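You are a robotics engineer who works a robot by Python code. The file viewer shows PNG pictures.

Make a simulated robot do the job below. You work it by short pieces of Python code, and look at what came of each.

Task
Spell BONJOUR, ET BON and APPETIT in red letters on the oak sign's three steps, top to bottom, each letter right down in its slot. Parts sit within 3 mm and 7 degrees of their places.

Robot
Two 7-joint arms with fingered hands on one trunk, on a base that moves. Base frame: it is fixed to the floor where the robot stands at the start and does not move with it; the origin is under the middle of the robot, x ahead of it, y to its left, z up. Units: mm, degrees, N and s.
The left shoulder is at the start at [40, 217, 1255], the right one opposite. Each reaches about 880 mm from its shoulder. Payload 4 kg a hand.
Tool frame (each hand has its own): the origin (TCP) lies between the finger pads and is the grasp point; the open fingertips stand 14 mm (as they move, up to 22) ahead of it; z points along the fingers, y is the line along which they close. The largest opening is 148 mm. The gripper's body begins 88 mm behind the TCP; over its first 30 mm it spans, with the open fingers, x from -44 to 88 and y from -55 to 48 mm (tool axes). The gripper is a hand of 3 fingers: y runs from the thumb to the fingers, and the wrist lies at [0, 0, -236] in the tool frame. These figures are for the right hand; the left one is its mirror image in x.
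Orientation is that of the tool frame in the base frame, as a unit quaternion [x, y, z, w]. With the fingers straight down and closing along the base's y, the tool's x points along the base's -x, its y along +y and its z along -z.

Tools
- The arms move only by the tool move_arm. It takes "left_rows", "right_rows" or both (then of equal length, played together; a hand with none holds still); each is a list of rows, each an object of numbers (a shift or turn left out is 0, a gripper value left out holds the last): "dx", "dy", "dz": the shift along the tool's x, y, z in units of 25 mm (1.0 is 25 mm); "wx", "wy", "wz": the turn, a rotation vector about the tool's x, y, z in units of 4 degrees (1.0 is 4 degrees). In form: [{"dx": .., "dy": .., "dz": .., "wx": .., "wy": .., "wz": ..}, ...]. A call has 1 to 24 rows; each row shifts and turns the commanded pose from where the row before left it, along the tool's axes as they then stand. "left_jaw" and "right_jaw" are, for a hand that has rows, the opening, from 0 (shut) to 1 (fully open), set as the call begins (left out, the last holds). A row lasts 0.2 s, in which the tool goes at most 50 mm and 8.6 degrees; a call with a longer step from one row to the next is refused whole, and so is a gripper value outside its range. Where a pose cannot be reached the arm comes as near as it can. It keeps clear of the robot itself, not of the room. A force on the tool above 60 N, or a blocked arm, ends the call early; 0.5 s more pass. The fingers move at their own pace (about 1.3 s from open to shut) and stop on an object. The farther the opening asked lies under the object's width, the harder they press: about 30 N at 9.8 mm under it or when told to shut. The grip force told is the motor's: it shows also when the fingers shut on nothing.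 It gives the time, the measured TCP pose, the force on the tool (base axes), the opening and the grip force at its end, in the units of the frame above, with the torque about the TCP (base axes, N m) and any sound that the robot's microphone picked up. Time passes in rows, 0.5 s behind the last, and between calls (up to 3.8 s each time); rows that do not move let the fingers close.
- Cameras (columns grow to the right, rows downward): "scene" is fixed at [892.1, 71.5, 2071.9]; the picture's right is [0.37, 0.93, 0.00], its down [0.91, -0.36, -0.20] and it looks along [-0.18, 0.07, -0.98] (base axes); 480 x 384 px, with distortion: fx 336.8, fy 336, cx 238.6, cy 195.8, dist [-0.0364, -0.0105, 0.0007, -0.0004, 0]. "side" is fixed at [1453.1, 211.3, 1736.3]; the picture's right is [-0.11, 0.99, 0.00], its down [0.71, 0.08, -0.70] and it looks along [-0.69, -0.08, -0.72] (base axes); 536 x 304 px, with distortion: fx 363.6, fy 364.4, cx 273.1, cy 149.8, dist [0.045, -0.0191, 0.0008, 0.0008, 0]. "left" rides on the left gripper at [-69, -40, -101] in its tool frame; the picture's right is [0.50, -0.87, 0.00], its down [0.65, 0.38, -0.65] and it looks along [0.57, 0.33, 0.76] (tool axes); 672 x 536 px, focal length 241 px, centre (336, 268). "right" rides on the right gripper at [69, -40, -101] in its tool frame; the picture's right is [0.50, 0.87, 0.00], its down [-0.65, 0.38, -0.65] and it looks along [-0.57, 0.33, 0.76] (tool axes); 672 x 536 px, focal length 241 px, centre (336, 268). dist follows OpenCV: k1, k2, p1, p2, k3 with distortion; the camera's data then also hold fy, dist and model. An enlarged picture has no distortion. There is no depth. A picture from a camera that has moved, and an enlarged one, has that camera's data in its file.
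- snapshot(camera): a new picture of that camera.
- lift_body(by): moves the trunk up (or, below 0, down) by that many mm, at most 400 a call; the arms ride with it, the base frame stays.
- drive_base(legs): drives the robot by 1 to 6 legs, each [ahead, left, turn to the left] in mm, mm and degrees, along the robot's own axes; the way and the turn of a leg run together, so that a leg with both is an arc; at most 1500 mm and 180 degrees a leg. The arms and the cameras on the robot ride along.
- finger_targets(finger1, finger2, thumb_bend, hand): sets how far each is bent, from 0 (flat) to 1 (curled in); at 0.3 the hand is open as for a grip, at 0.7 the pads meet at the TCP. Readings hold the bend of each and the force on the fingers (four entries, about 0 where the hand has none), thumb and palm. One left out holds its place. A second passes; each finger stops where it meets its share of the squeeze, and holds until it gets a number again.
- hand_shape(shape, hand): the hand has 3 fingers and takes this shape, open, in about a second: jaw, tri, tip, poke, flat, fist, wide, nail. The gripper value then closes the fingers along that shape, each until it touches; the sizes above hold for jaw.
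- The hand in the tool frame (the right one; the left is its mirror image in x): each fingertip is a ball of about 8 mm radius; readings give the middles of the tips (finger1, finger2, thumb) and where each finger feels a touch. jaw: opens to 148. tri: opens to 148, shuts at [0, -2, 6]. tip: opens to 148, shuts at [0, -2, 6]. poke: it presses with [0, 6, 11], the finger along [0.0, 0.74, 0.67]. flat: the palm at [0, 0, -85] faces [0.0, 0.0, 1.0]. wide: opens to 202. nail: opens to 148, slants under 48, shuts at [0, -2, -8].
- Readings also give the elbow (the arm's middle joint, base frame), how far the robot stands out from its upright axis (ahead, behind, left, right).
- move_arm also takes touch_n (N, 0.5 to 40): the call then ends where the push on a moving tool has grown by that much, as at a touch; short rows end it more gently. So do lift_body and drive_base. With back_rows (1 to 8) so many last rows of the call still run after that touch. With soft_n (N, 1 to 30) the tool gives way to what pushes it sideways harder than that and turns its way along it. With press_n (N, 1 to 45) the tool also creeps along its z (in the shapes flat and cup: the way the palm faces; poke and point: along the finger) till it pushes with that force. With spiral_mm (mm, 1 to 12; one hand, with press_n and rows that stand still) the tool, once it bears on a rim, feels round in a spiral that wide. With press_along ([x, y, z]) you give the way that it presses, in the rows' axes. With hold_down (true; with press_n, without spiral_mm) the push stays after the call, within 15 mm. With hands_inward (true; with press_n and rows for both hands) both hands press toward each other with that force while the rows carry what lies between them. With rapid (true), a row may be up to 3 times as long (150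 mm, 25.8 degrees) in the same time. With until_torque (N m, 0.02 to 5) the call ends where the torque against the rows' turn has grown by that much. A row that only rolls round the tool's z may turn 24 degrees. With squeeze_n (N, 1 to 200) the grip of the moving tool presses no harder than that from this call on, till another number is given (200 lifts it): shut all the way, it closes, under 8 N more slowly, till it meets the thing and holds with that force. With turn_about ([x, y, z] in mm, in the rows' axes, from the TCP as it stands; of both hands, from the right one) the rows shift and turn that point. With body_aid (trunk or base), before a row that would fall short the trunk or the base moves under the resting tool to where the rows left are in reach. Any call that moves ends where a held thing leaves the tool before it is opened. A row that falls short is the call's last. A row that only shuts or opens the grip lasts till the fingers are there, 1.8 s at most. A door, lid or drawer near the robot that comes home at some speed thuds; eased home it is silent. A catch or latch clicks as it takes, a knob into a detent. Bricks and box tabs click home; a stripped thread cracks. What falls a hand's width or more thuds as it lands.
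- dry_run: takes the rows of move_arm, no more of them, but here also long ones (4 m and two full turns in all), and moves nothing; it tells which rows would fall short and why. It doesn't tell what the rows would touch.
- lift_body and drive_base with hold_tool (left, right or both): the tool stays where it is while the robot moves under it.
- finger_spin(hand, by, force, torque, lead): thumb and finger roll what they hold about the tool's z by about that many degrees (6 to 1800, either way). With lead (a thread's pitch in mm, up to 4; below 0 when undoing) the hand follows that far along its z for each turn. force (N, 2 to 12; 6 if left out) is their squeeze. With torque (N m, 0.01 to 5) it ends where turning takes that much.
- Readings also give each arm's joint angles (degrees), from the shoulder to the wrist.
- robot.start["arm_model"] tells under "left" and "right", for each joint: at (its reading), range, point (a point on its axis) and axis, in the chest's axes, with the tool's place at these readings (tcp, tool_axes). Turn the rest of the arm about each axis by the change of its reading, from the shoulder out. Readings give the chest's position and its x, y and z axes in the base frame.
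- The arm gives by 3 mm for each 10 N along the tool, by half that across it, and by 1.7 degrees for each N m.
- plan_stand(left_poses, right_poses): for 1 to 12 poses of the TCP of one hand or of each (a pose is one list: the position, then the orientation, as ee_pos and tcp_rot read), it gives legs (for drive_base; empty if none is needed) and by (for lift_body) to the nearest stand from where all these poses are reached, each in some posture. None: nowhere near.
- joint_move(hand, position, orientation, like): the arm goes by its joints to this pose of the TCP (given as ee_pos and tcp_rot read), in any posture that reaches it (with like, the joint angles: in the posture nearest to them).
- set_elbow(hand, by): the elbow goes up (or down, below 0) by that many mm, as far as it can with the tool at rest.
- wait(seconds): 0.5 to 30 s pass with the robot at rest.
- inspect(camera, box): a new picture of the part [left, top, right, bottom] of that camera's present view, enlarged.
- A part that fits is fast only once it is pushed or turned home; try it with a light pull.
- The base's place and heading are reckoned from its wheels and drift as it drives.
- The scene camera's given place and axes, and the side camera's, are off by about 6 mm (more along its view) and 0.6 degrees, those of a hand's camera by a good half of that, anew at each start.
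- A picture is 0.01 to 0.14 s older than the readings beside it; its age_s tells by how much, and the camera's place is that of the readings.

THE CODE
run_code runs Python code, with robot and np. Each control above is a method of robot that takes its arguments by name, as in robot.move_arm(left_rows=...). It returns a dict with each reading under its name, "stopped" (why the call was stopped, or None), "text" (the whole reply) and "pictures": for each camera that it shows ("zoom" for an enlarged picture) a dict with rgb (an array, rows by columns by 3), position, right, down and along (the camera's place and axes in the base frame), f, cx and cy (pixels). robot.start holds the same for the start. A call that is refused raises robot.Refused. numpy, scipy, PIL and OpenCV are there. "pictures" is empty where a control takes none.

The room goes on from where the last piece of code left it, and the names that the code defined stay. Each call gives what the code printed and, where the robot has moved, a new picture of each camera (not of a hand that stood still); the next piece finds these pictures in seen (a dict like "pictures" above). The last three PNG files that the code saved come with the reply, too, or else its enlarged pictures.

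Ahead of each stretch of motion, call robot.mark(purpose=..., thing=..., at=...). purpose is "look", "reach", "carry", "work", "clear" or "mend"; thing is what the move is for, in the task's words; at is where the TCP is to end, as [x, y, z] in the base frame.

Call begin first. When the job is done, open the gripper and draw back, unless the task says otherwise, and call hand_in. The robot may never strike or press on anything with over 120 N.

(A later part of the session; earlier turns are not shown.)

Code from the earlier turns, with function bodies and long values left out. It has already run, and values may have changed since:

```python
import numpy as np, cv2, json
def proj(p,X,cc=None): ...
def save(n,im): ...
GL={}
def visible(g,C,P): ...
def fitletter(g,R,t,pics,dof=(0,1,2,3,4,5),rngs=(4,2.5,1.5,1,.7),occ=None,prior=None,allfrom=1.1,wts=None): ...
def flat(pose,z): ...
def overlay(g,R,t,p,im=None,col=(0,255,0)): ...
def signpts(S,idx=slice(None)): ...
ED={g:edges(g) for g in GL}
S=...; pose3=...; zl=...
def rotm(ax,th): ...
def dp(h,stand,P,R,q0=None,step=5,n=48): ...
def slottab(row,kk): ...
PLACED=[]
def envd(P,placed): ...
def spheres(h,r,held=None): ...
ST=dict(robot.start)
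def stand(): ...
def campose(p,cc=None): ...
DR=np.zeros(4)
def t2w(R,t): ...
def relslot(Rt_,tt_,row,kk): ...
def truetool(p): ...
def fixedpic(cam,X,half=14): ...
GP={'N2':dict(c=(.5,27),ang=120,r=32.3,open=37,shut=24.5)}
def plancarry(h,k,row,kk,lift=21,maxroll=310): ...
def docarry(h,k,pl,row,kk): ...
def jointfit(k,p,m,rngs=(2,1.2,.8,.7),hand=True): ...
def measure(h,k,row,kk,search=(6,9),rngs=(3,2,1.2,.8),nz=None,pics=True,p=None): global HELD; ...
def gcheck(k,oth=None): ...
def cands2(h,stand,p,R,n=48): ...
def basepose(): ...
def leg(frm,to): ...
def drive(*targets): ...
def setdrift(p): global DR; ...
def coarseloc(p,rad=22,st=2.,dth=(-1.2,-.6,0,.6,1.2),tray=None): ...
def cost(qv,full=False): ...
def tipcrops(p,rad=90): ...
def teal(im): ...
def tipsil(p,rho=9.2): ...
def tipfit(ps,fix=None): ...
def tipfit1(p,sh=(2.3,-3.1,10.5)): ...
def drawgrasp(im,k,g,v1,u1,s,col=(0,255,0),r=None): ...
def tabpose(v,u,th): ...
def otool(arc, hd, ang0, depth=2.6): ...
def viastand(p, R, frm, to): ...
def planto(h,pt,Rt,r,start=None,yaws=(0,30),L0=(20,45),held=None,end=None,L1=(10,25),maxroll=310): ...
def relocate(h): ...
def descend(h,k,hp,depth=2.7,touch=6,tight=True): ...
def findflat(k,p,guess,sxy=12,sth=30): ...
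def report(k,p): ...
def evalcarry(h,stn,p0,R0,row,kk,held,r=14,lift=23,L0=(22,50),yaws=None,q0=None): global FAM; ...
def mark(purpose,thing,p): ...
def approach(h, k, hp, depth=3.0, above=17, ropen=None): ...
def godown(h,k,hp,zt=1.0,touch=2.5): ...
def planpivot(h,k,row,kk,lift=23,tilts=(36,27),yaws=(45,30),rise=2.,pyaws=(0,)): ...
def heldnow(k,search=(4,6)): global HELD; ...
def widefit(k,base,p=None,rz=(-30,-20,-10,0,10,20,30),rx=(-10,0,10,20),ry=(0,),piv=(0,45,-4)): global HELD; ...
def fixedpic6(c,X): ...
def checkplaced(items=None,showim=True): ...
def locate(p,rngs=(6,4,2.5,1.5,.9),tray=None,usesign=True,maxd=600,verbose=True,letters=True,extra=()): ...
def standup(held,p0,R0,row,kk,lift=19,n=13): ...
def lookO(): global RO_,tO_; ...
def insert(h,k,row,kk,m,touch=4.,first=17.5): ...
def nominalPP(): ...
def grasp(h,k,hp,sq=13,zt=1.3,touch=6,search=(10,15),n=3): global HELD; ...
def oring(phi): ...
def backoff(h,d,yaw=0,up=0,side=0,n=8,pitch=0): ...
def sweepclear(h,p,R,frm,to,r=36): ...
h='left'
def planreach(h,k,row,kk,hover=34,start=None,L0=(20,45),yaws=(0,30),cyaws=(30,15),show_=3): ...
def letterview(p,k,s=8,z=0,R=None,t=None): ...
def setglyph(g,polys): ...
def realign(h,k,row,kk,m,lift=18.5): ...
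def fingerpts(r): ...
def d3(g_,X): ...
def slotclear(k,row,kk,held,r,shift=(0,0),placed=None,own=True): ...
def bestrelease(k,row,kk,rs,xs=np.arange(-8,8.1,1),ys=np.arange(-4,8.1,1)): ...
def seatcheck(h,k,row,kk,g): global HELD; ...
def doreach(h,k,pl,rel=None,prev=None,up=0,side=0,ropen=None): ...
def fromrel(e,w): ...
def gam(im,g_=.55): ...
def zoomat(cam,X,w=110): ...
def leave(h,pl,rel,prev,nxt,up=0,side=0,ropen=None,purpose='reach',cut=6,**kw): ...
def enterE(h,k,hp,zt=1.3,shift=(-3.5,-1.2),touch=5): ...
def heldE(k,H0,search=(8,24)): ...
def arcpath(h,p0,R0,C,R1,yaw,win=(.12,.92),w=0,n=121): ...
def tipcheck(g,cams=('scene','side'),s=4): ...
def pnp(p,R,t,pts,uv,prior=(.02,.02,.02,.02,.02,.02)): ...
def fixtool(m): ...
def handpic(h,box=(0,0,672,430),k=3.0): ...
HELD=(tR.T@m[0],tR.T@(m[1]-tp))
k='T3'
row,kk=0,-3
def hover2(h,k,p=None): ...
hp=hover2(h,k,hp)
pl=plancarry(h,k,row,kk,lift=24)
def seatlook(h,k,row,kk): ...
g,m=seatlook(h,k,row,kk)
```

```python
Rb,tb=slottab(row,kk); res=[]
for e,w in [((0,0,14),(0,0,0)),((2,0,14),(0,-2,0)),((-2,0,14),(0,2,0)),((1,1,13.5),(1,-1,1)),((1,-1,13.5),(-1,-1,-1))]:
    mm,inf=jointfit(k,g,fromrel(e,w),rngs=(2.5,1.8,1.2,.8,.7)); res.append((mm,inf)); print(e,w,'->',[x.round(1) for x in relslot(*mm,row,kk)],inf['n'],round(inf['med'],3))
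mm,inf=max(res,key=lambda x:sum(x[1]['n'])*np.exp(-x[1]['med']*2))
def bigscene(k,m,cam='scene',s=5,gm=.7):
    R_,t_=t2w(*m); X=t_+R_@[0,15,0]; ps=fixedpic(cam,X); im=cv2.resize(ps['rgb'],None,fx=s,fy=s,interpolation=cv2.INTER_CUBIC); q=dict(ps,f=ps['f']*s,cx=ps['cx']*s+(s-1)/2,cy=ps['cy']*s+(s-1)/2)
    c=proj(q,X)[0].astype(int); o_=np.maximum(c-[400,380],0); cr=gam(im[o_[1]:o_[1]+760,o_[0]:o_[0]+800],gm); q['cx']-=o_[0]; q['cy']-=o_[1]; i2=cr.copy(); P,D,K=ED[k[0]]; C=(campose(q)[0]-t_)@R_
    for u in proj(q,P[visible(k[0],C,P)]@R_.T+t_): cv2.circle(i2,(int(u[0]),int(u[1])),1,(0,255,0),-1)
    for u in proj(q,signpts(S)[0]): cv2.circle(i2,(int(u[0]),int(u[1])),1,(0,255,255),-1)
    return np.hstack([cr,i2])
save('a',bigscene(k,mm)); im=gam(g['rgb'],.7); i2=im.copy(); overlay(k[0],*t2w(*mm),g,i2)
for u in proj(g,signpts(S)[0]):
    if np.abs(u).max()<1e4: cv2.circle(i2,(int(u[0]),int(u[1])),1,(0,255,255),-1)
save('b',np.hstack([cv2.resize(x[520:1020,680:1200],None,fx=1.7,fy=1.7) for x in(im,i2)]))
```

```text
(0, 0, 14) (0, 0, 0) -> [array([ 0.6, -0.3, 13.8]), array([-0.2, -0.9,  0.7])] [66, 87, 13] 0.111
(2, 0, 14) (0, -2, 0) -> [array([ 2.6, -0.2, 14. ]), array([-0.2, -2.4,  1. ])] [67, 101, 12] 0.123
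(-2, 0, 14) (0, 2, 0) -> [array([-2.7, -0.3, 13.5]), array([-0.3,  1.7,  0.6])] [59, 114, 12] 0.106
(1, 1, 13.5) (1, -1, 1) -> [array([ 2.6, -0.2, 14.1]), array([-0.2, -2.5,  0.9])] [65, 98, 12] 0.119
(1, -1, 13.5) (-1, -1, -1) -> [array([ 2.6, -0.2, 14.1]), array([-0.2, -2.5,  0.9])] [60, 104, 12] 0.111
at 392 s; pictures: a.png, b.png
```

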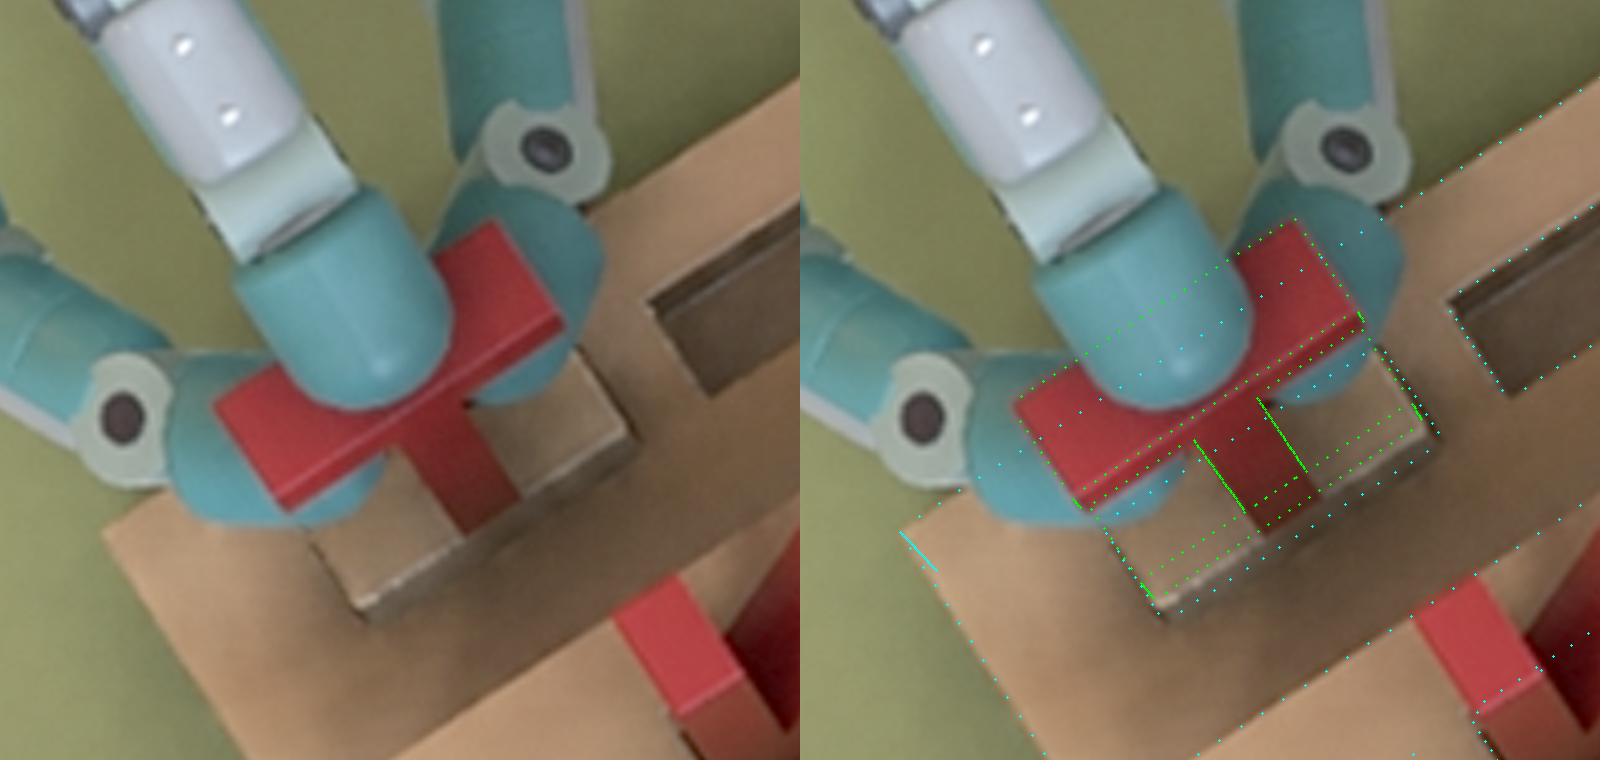

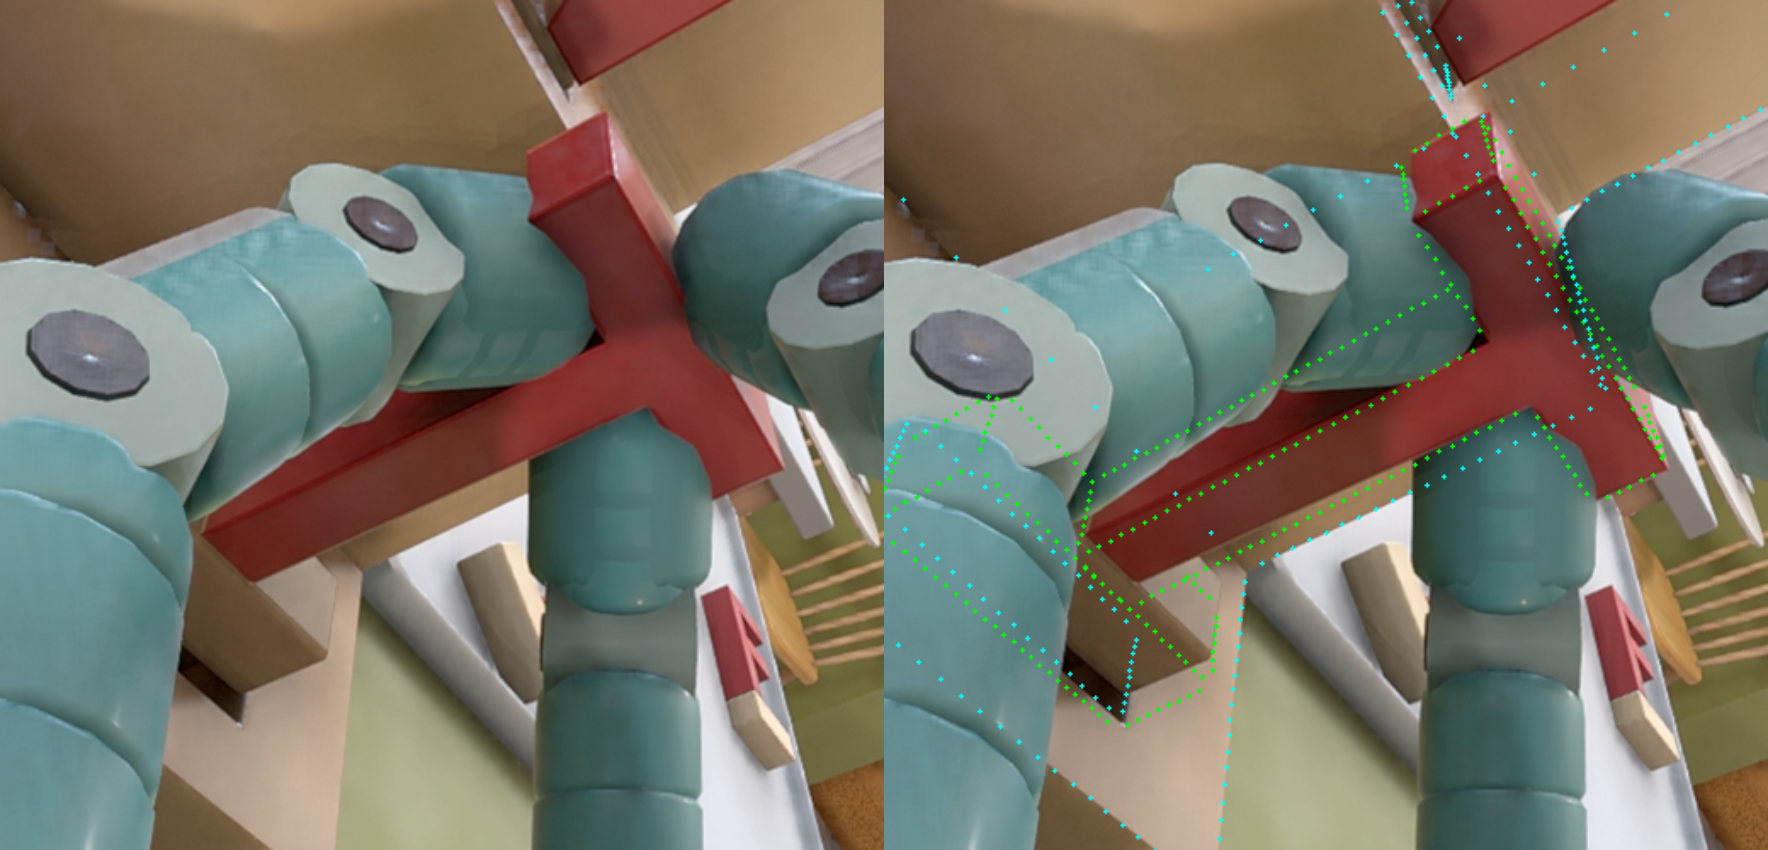

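```python
m=res[1][0]; PURP='mend'; r=insert(h,k,row,kk,m,first=16.8); PURP=None; g,m=seatlook(h,k,row,kk)
```

```text
left t 395.1 stop stopped in row 14 (left hand): the force on the tool changed by as much as was asked; the commanded pose now lies on the row's line, as far along as the tool got p [  13.6 -156.4  883.2] z [ 1.   -0.02  0.03] F [-0.9, 0.6, 2.7] gap 14.0 grip 13.7 ff [12.9, 9.8, 0.0, 0.2, 18.4, 0.1] 
   tips [[-10.6, 3.5, 4.8], [10.7, 5.9, 5.0], [0.1, -15.3, 5.9]] r [11.2 12.2 15.3] q [  45.   -1.  -69.   55.  -10. -116.  -39.] elb [-220.  118.  950.]
    left_touch : [[-8.3, 0.8, 5.4], [9.3, 0.8, 5.5], [-0.3, -9.8, 5.1]]
    left joints allow a turn about the tool's z of : [170.0, -230.0]
    stopped in row 14 (left hand) : the force on the tool changed by as much as was asked; the commanded pose now lies on the row's line, as far along as the tool got
left to seat [-2.2 -1.6  0.1]
locate [-1.11 -2.39 -2.57 -0.    0.08 -0.  ] med 0.105 [('F', 265), ('R', 86), ('U', 56), ('N1', 129), ('O2', 132)] 252
seat [-1.  -0.8  2.1] [ 0.   0.1 -0.3] [64, 57, 0] 0.12 tcp in letter [-0.9 50.6 -1.5]
at 395 s; pictures: scene, left, side, a.png, b.png
```

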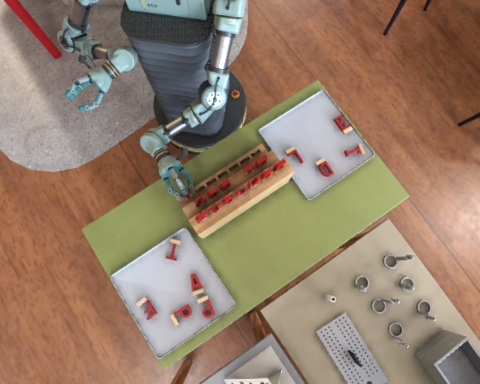

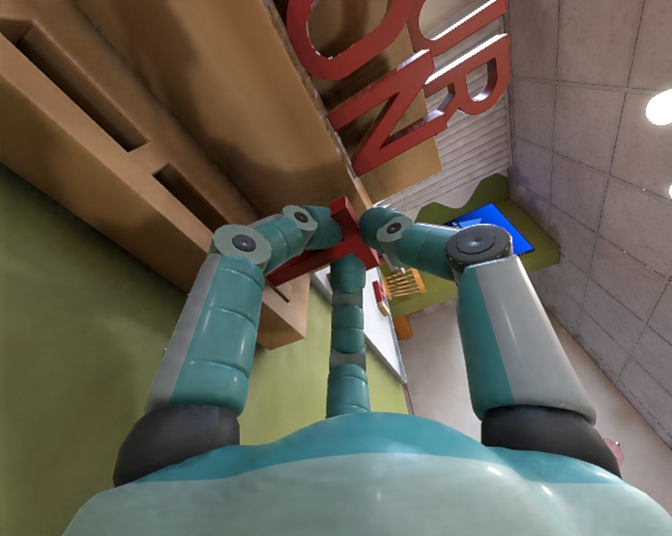

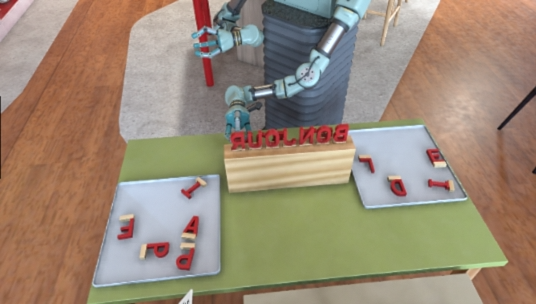

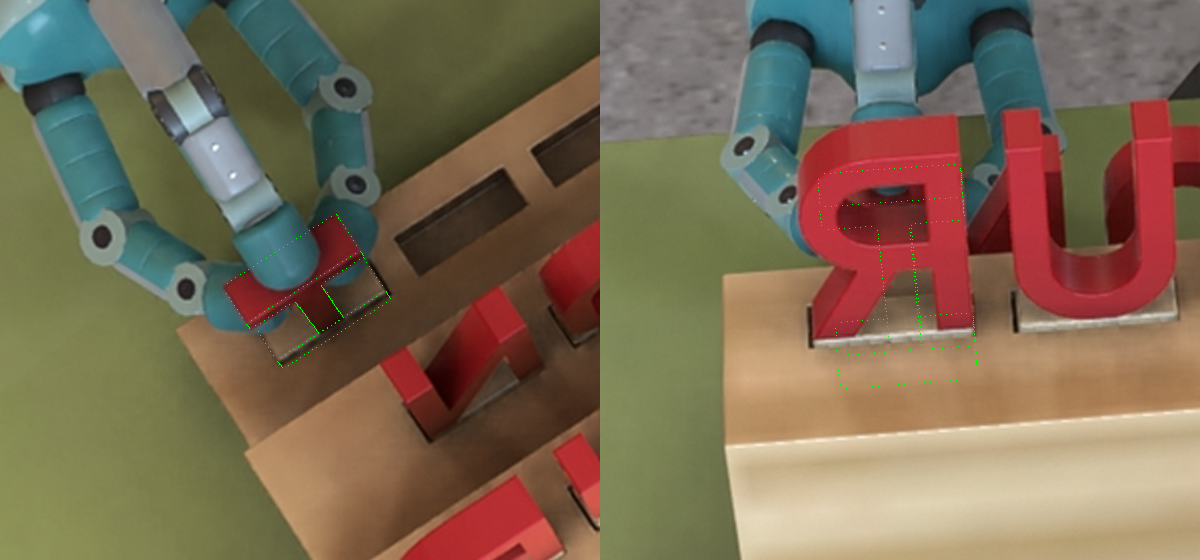

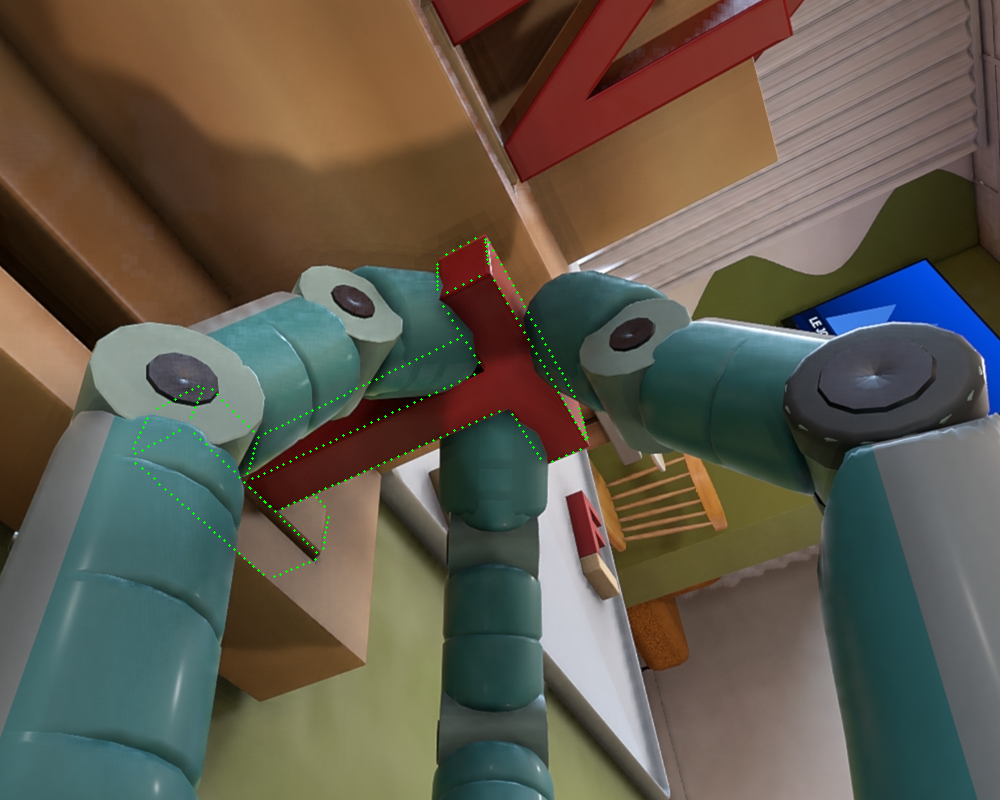

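```python
bestrelease('T3',0,-3,(20.5,)); PLACED.append(('T3',0,-3)); nominalPP(); print(GL['I'])
k='I'; row,kk=0,-2; R_,t_=flat(pose3[k],zl); pss=[fixedpic(c,t_+R_@[0,25,0]) for c in('scene','side')]
R2,t2,inf=fitletter(k[0],R_,t_,pss,dof=(0,1,5),rngs=(2,1.2,.8),prior=[.1]*6); print(inf); save('a',np.hstack([letterview(p_,k) for p_ in pss]))
OO={}
for a in(0,120):
    GP[k]['ang']=a; gcheck(k); OO[a]=planreach(h,k,row,kk,yaws=(0,20),cyaws=(30,15),show_=4)
```

```text
20.5 (np.float64(0.0), np.float64(0.0)) {'own': [1.9, 2.4, 3.0], 'step': [21.1, 19.8, 65.0]}
[[(-12, 0), (12, 0), (12, 9), (4.5, 9), (4.5, 51), (12, 51), (12, 60), (-12, 60), (-12, 51), (-4.5, 51), (-4.5, 9), (-12, 9)]]
{'n': [267, 264], 'med': 0.21833773002055018, 'x': array([-0.05, -0.03, -0.14])}
I open tips [[0.0, 72.3], [18.2, 40.8], [-18.2, 40.8]] own [4.3 3.9 3.9] tray [42.  42.  32.8] contacts [[0.0, 66.0, 15.0, 0.0], [12.0, 45.0, 14.0, 50.0], [-12.0, 45.0, 14.0, 50.0]]
cost 16796 | reach yaw 20 roll -254 m 0 j 13 viol 4 n 38 [  48.   58.   -5.   31.   77. -114.  110.] | carry yaw 30 roll 253 m 7 j 15 [  53.   11.  -89.   75.   28. -143.  -18.] 
    dry None | all None
cam -60 ok
I open tips [[18.2, 40.8], [-18.2, 40.8], [-0.0, 72.3]] own [3.9 3.9 4.3] tray [42.  32.8 42. ] contacts [[12.0, 45.0, 14.0, 50.0], [-12.0, 45.0, 14.0, 50.0], [-0.0, 66.0, 15.0, 0.0]]
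cost 16161 | reach yaw 20 roll -134 m 0 j 13 viol 4 n 25 [  48.   58.   -5.   31.   77. -114.   -9.] | carry yaw 30 roll 253 m 7 j 15 [  53.   11.  -89.   75.   28. -143. -138.] 
    dry None | all None
cam 60 ok
at 395 s; pictures: scene, side, a.png
```

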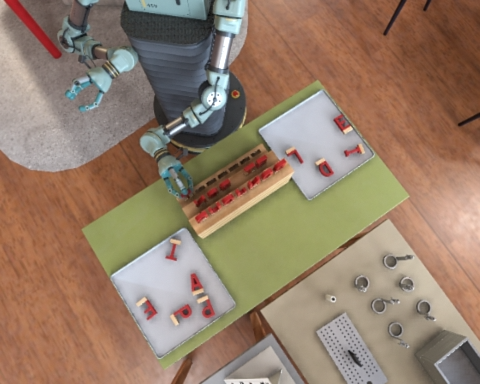

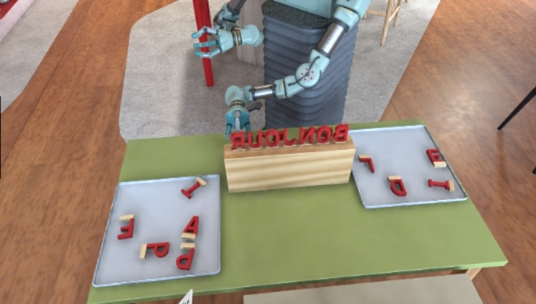

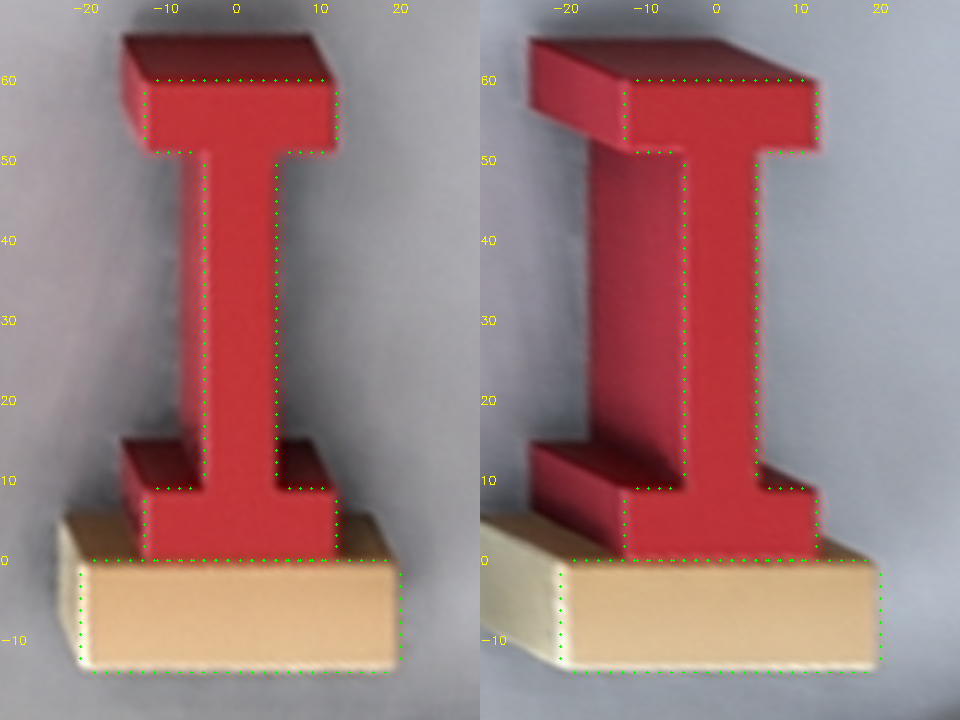

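```python
GP[k]['ang']=0; o=OO[0]; YAW=o[0][2]; pl=o[0][1]
d=dp(h,stand(),pl['P'],pl['R'],q0=np.array(ST[h+'_joint angles']),step=10); print(d['q'][::2].round()); print(pl['P'][::20].round())
SPh,SRh=spheres(h,21); X=pl['P'][:,None]+np.einsum('nij,kj->nki',pl['R'],SPh); cl=envd(X,PLACED)-SRh; print(cl[::12].min(1).round())
```

```text
[[  46.   -1.  -70.   52.   -9. -115.  -38.]
 [  51.    1.  -87.   58.   15. -130.  -23.]
 [  54.    7.  -92.   75.   32. -141.   -8.]
 [  51.   20.  -81.  101.   37. -140.    3.]
 [  43.   32.  -60.  121.   51. -137.   15.]
 [  40.   45.  -46.  130.   77. -137.   41.]
 [  30.   54.  -24.  129.   95. -136.   62.]
 [  17.   59.   -2.  120.  104. -136.   81.]
 [  11.   60.   10.  104.  106. -136.   98.]
 [  17.   61.   10.   81.  102. -132.  113.]
 [  33.   59.    5.   55.   89. -129.  118.]
 [  45.   59.   -3.   37.   80. -119.  114.]
 [  48.   58.   -5.   31.   77. -114.  110.]]
[[  14. -156.  883.]
 [ -11. -154.  884.]
 [ -24. -135.  889.]
 [ -28.  -88.  900.]
 [ -23.  -18.  914.]
 [ -10.   64.  927.]
 [  14.  152.  935.]
 [  52.  240.  933.]
 [ 101.  321.  921.]
 [ 154.  390.  902.]
 [ 196.  437.  883.]
 [ 213.  455.  867.]
 [ 215.  458.  853.]]
[-14.  -5.   7.  17.  24.  33.  51.  56.  53.  46.  27.  29.  39.  60.  73.  63.  52.  41.  33.  24.  16.]
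at 395 s; pictures: none, as the robot has not moved
```

```python
r=doreach(h,k,pl,rel=20.5,prev='T3'); checkplaced(); nominalPP(); hp=hover2(h,k)
```

```text
left t 407.3 stop None p [216.8 458.7 853.7] z [-0.  0. -1.] F [-0.9, 0.3, 0.0] gap 25.8 grip 0.0 ff [0.0, 0.1, 0.0, 0.0, 0.0, 0.0] 
   tips [[-17.7, 9.9, 6.0], [17.9, 9.9, 6.5], [-0.1, -21.6, 5.4]] r [20.3 20.5 21.6] q [  46.   62.  -19.   37.   91. -112.  115.] elb [ -68.  459. 1101.]
    left joints allow a turn about the tool's z of : [280.0, -50.0]
err [1.4 0.7 0.4]
placed T3 [ 3.4 -0.9  2. ] [ 0.  -3.3  0.1] [126] 0.08
locate [-0.64 -0.93  1.5   0.    0.    0.  ] med 0.138 [('I', 91), ('D', 225), ('E2', 255)] 0
letter refit [92] [-0.2  0.   0. ] 0.08
true-read [ 0.21  1.59 -3.52] [ 0.06  0.03 -0.05]
I at [229.8 507.2 816.8] heading -106.6 tips in letter [[-18.7, 38.6, 27.3], [16.9, 38.8, 26.9], [-1.3, 70.2, 27.9]] tcp [-1.1 48.6 33.3]
at 407 s; pictures: scene, left, side, c.png, a.png
```

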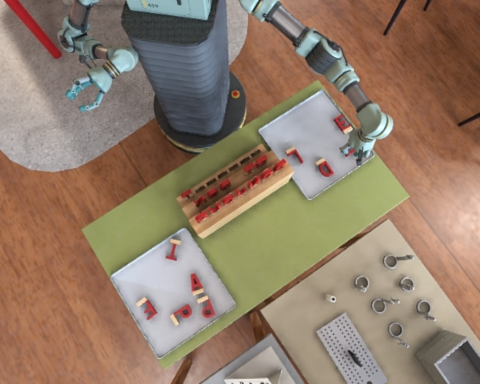

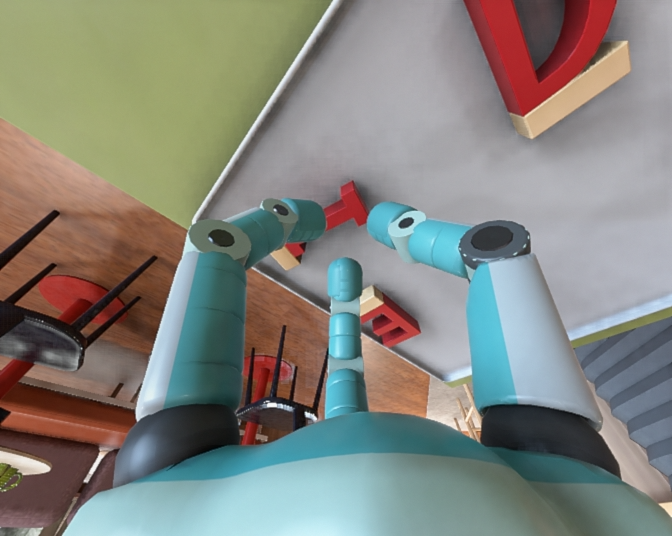

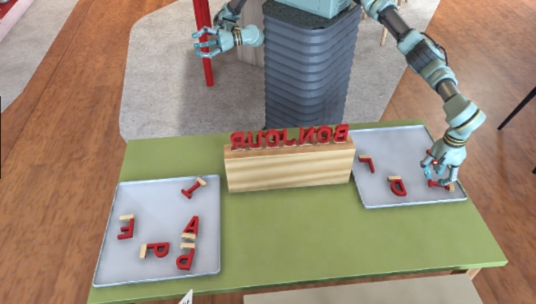

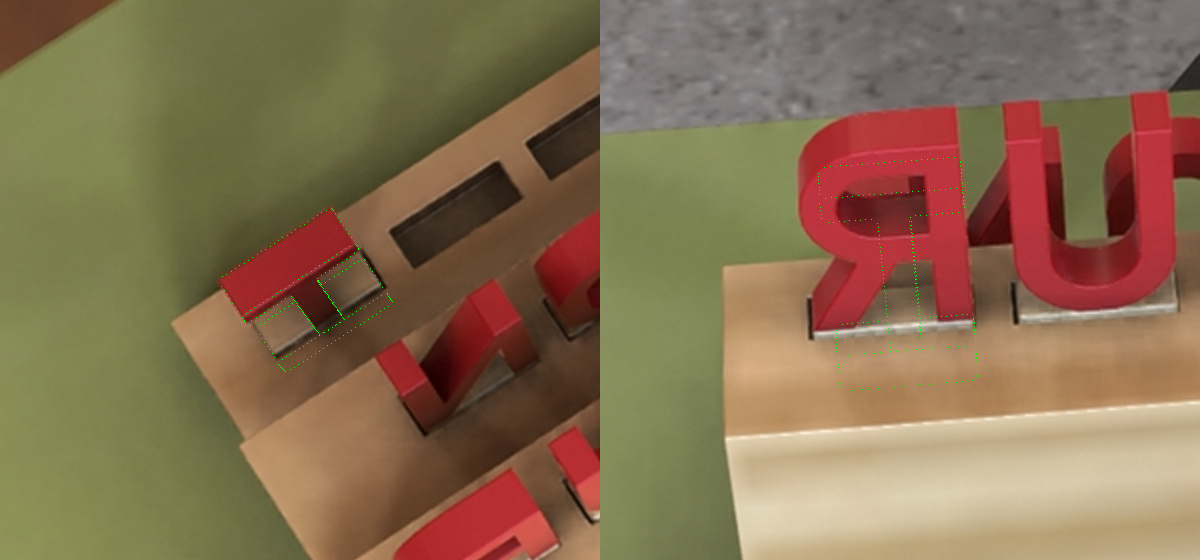

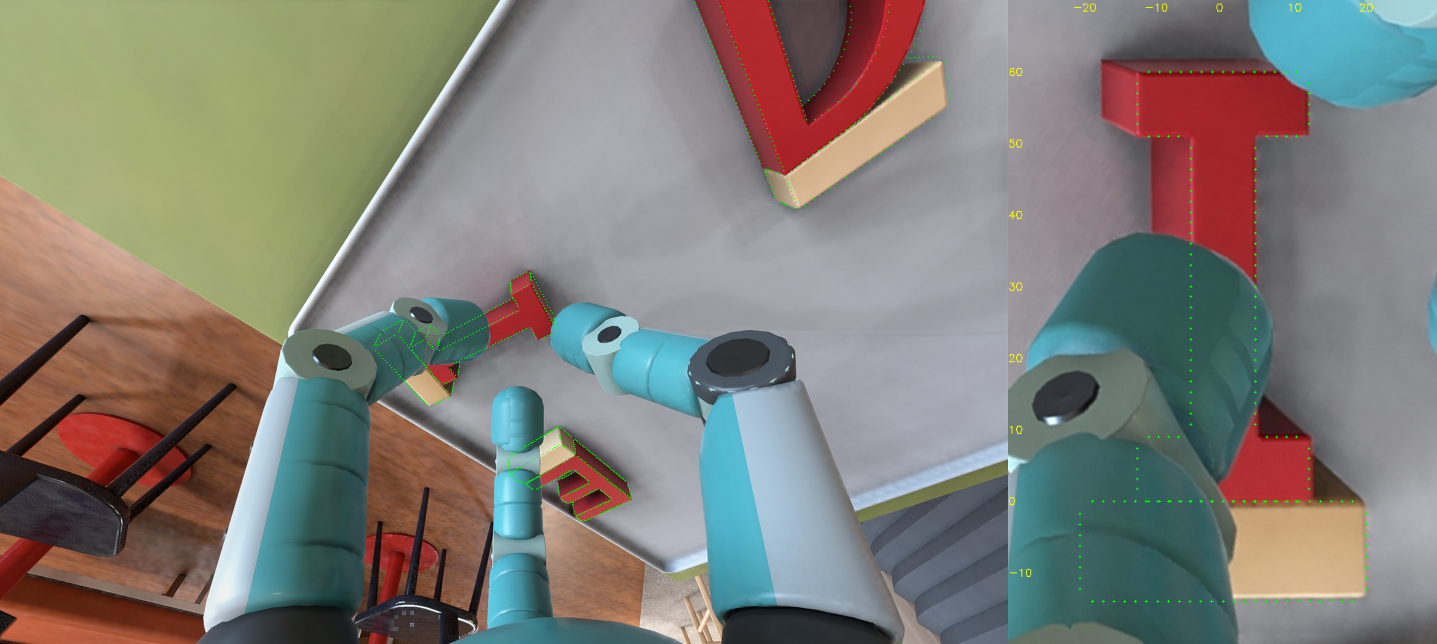

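```python
r=grasp(h,k,hp,14,zt=1.3); print('tcp',(-HELD[0].T@HELD[1]).round(1))
```

```text
err above [-0.4 -0.8  1.3]
left t 409.9 stop None p [215.9 455.7 819. ] z [-0.   -0.01 -1.  ] F [0.0, 0.0, 0.2] gap 25.8 grip 0.0 ff [0.1, 0.0, 0.0, 0.0, 0.0, 0.0] 
   tips [[-17.7, 9.9, 6.0], [17.9, 9.9, 6.5], [-0.1, -21.6, 5.4]] r [20.3 20.5 21.6] q [  46.   60.  -19.   31.   88. -105.  109.] elb [ -66.  448. 1092.]
    left joints allow a turn about the tool's z of : [280.0, -60.0]
err [ 1.  -0.7 -2.7]
left t 411.4 stop None p [216.  455.6 818.8] z [-0.   -0.01 -1.  ] F [0.5, 0.4, -0.5] gap 13.2 grip 13.8 ff [11.8, 12.4, 0.0, 0.0, 13.0, 0.1] 
   tips [[-10.8, 6.4, 4.9], [10.3, 6.7, 4.4], [-0.3, -12.8, 4.9]] r [12.6 12.3 12.8] q [  46.   60.  -19.   31.   88. -105.  109.] elb [ -66.  448. 1092.]
    left_mean force : [-0.14, 0.08, -0.05]
    left_touch : [[-7.7, 5.2, 5.4], [6.4, 3.9, 5.4], [0.6, -8.1, 4.6]]
    right_mean force : [0.03, -0.06, -0.1]
    left joints allow a turn about the tool's z of : [280.0, -60.0]
TCP above face -1.6
held n [90] med 0.06 tips in letter [[-10.7, 45.9, -7.6], [10.4, 45.8, -6.6], [-0.4, 65.2, -7.3]] sdf [5.1 5.2 5.2] turn [-0.1  1.1 -0.5]
tcp [-0.1 52.4 -2.4]
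at 411 s; pictures: scene, left, side, b.png
```

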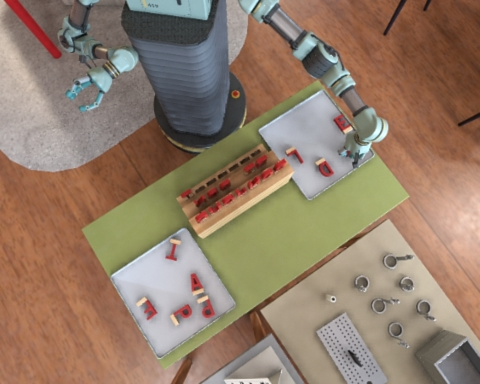

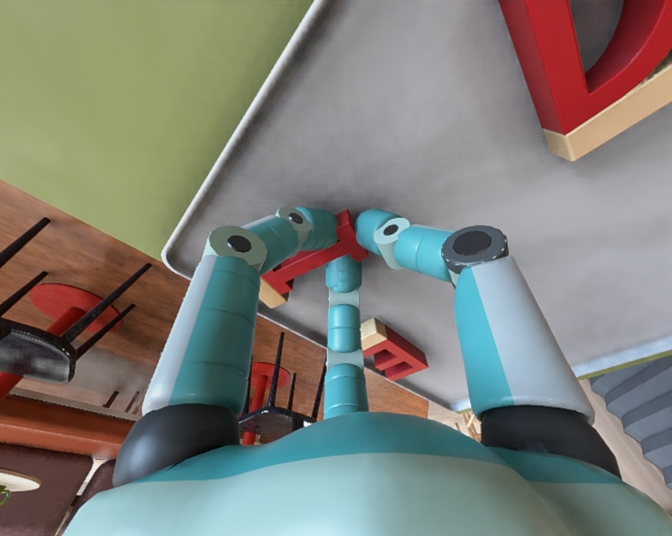

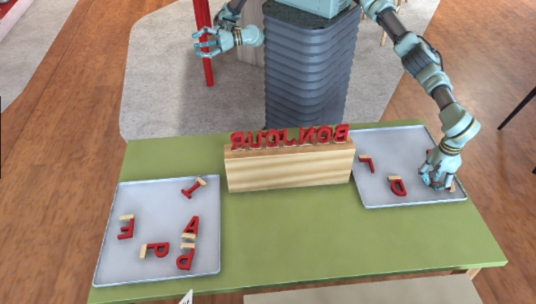

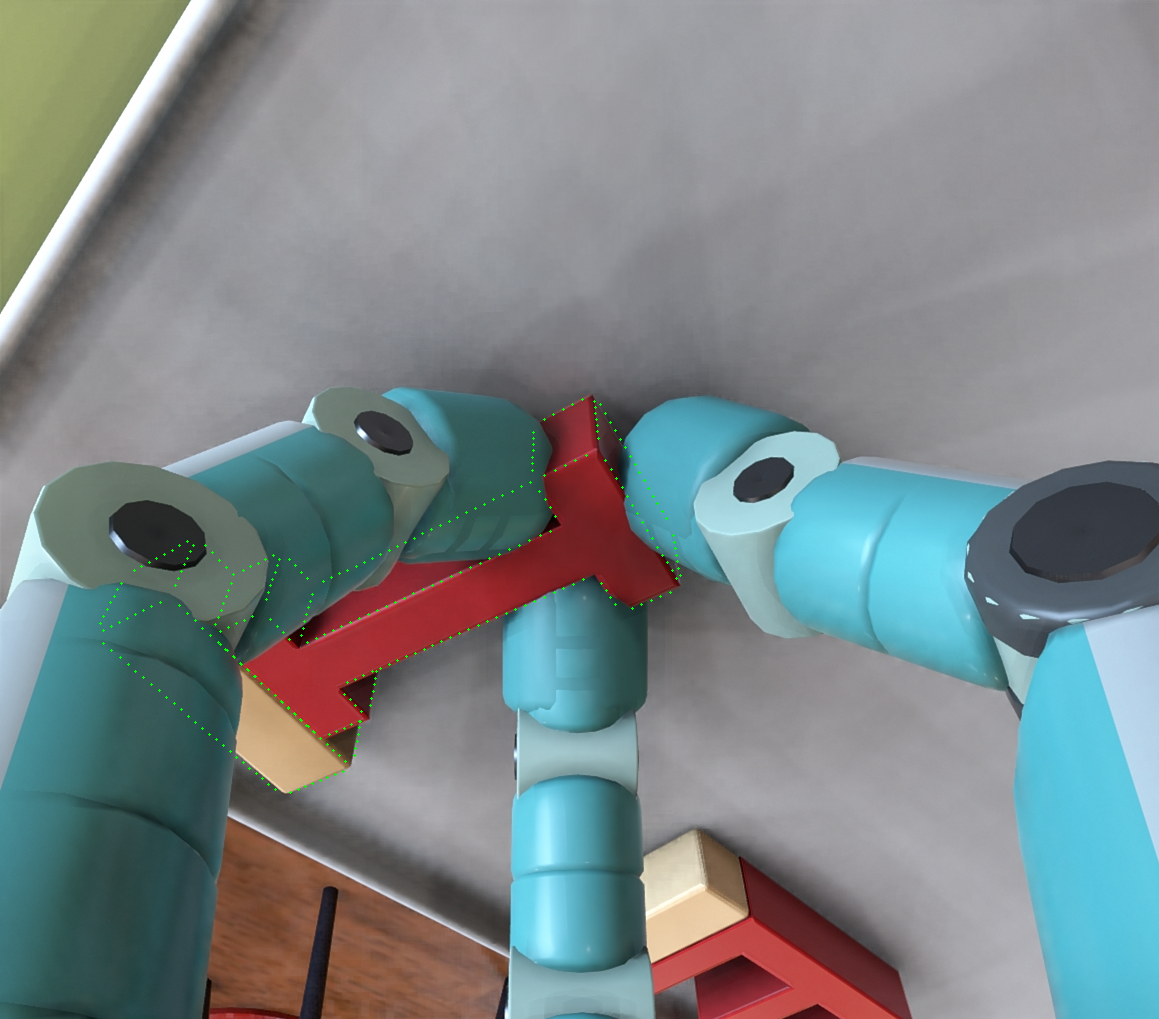

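```python
def measure2(h,k,row,kk,g=None,tilts=(0,-4,4)):
    global HELD,RES
    if g is None: g=handpic(h,(0,0,672,536),3); g['dr']=DR.copy(); locate(g,(4,3,2,1.2,.8))
    tp,tR=truetool(g); m0=(tR@HELD[0],tp+tR@HELD[1]); print('as held',[x.round(1) for x in relslot(*m0,row,kk)]); RES=[]
    for ty in tilts:
        M=rotm(np.array([0,1.,0]),np.radians(ty)); c=tp+tR@[0,0,5]; mm,inf=jointfit(k,g,(M@m0[0],c+M@(m0[1]-c)),rngs=(3,2,1.4,1,.7)); RES.append((mm,inf)); print('  fit',[x.round(1) for x in relslot(*mm,row,kk)],inf['n'],round(inf['med'],2))
    mm,inf=max(RES,key=lambda x:(x[1]['n'][0]*1.5+sum(x[1]['n'][1:]))*np.exp(-x[1]['med']*2)); print('best ',[x.round(1) for x in relslot(*mm,row,kk)]); showfit(h,k,g,mm); return g,mm
def showfit(h,k,g,mm):
    save('a',bigscene(k,mm)); im=gam(g['rgb'],.7); i2=im.copy(); overlay(k[0],*t2w(*mm),g,i2)
    for u in proj(g,signpts(S)[0]):
        if np.abs(u).max()<1e4: cv2.circle(i2,(int(u[0]),int(u[1])),1,(0,255,255),-1)
    R_,t_=t2w(*mm); c=proj(g,t_+R_@[0,18,-6])[0].astype(int); x,y=np.clip(c[0]-300,0,im.shape[1]-600),np.clip(c[1]-280,0,im.shape[0]-560)
    save('b',np.hstack([cv2.resize(q_[y:y+560,x:x+600],None,fx=1.45,fy=1.45) for q_ in(im,i2)]))
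pl=plancarry(h,k,row,kk,lift=24)
if pl is not None:
    r=docarry(h,k,pl,row,kk)
    if not r['stopped']: g,m=measure2(h,k,row,kk)
```

```text
carry roll 254 len 694 m 10 jump 15 viol 2 [  54.   12.  -89.   76.   27. -141.  -19.] dry: None
rows 40 err [-1.   2.2 -0.7] [ 0.24  0.01 -0.08]
left t 421.7 stop None p [ 15.6 -99.8 906.4] z [ 1.   -0.02  0.  ] F [0.7, -0.7, -0.8] gap 12.8 grip 14.2 ff [12.2, 12.8, 0.1, 0.0, 15.7, 0.1] 
   tips [[-11.1, 4.3, 4.6], [9.8, 5.6, 5.1], [0.0, -14.1, 6.3]] r [11.9 11.3 14.1] q [  46.   12.  -75.   78.    6. -132.  -36.] elb [-165.  176.  955.]
    left_touch : [[-9.2, 2.3, 4.8], [8.3, 2.4, 5.4], [0.3, -8.7, 4.5]]
    left joints allow a turn about the tool's z of : [190.0, -220.0]
locate [-0.37 -3.17 -3.32 -0.01  0.11  0.12] med 0.107 [('P2', 22), ('R', 108), ('U', 99), ('O1', 102), ('B1', 181), ('N1', 42), ('O2', 121)] 280
as held [array([ 0.5,  5.4, 22.4]), array([ 0.2, -0.2, -0.2])]
  fit [array([-0.2,  3.2, 22.3]), array([-1.3,  2. , -2.5])] [63, 96, 10] 0.23
  fit [array([ 0.1,  3.2, 22.9]), array([-1.2,  2. , -1. ])] [61, 100, 21] 0.19
  fit [array([-2.8,  3.4, 22.3]), array([-1.1,  6.9, -1. ])] [54, 97, 22] 0.23
best  [array([ 0.1,  3.2, 22.9]), array([-1.2,  2. , -1. ])]
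at 422 s; pictures: scene, left, side, a.png, b.png
```

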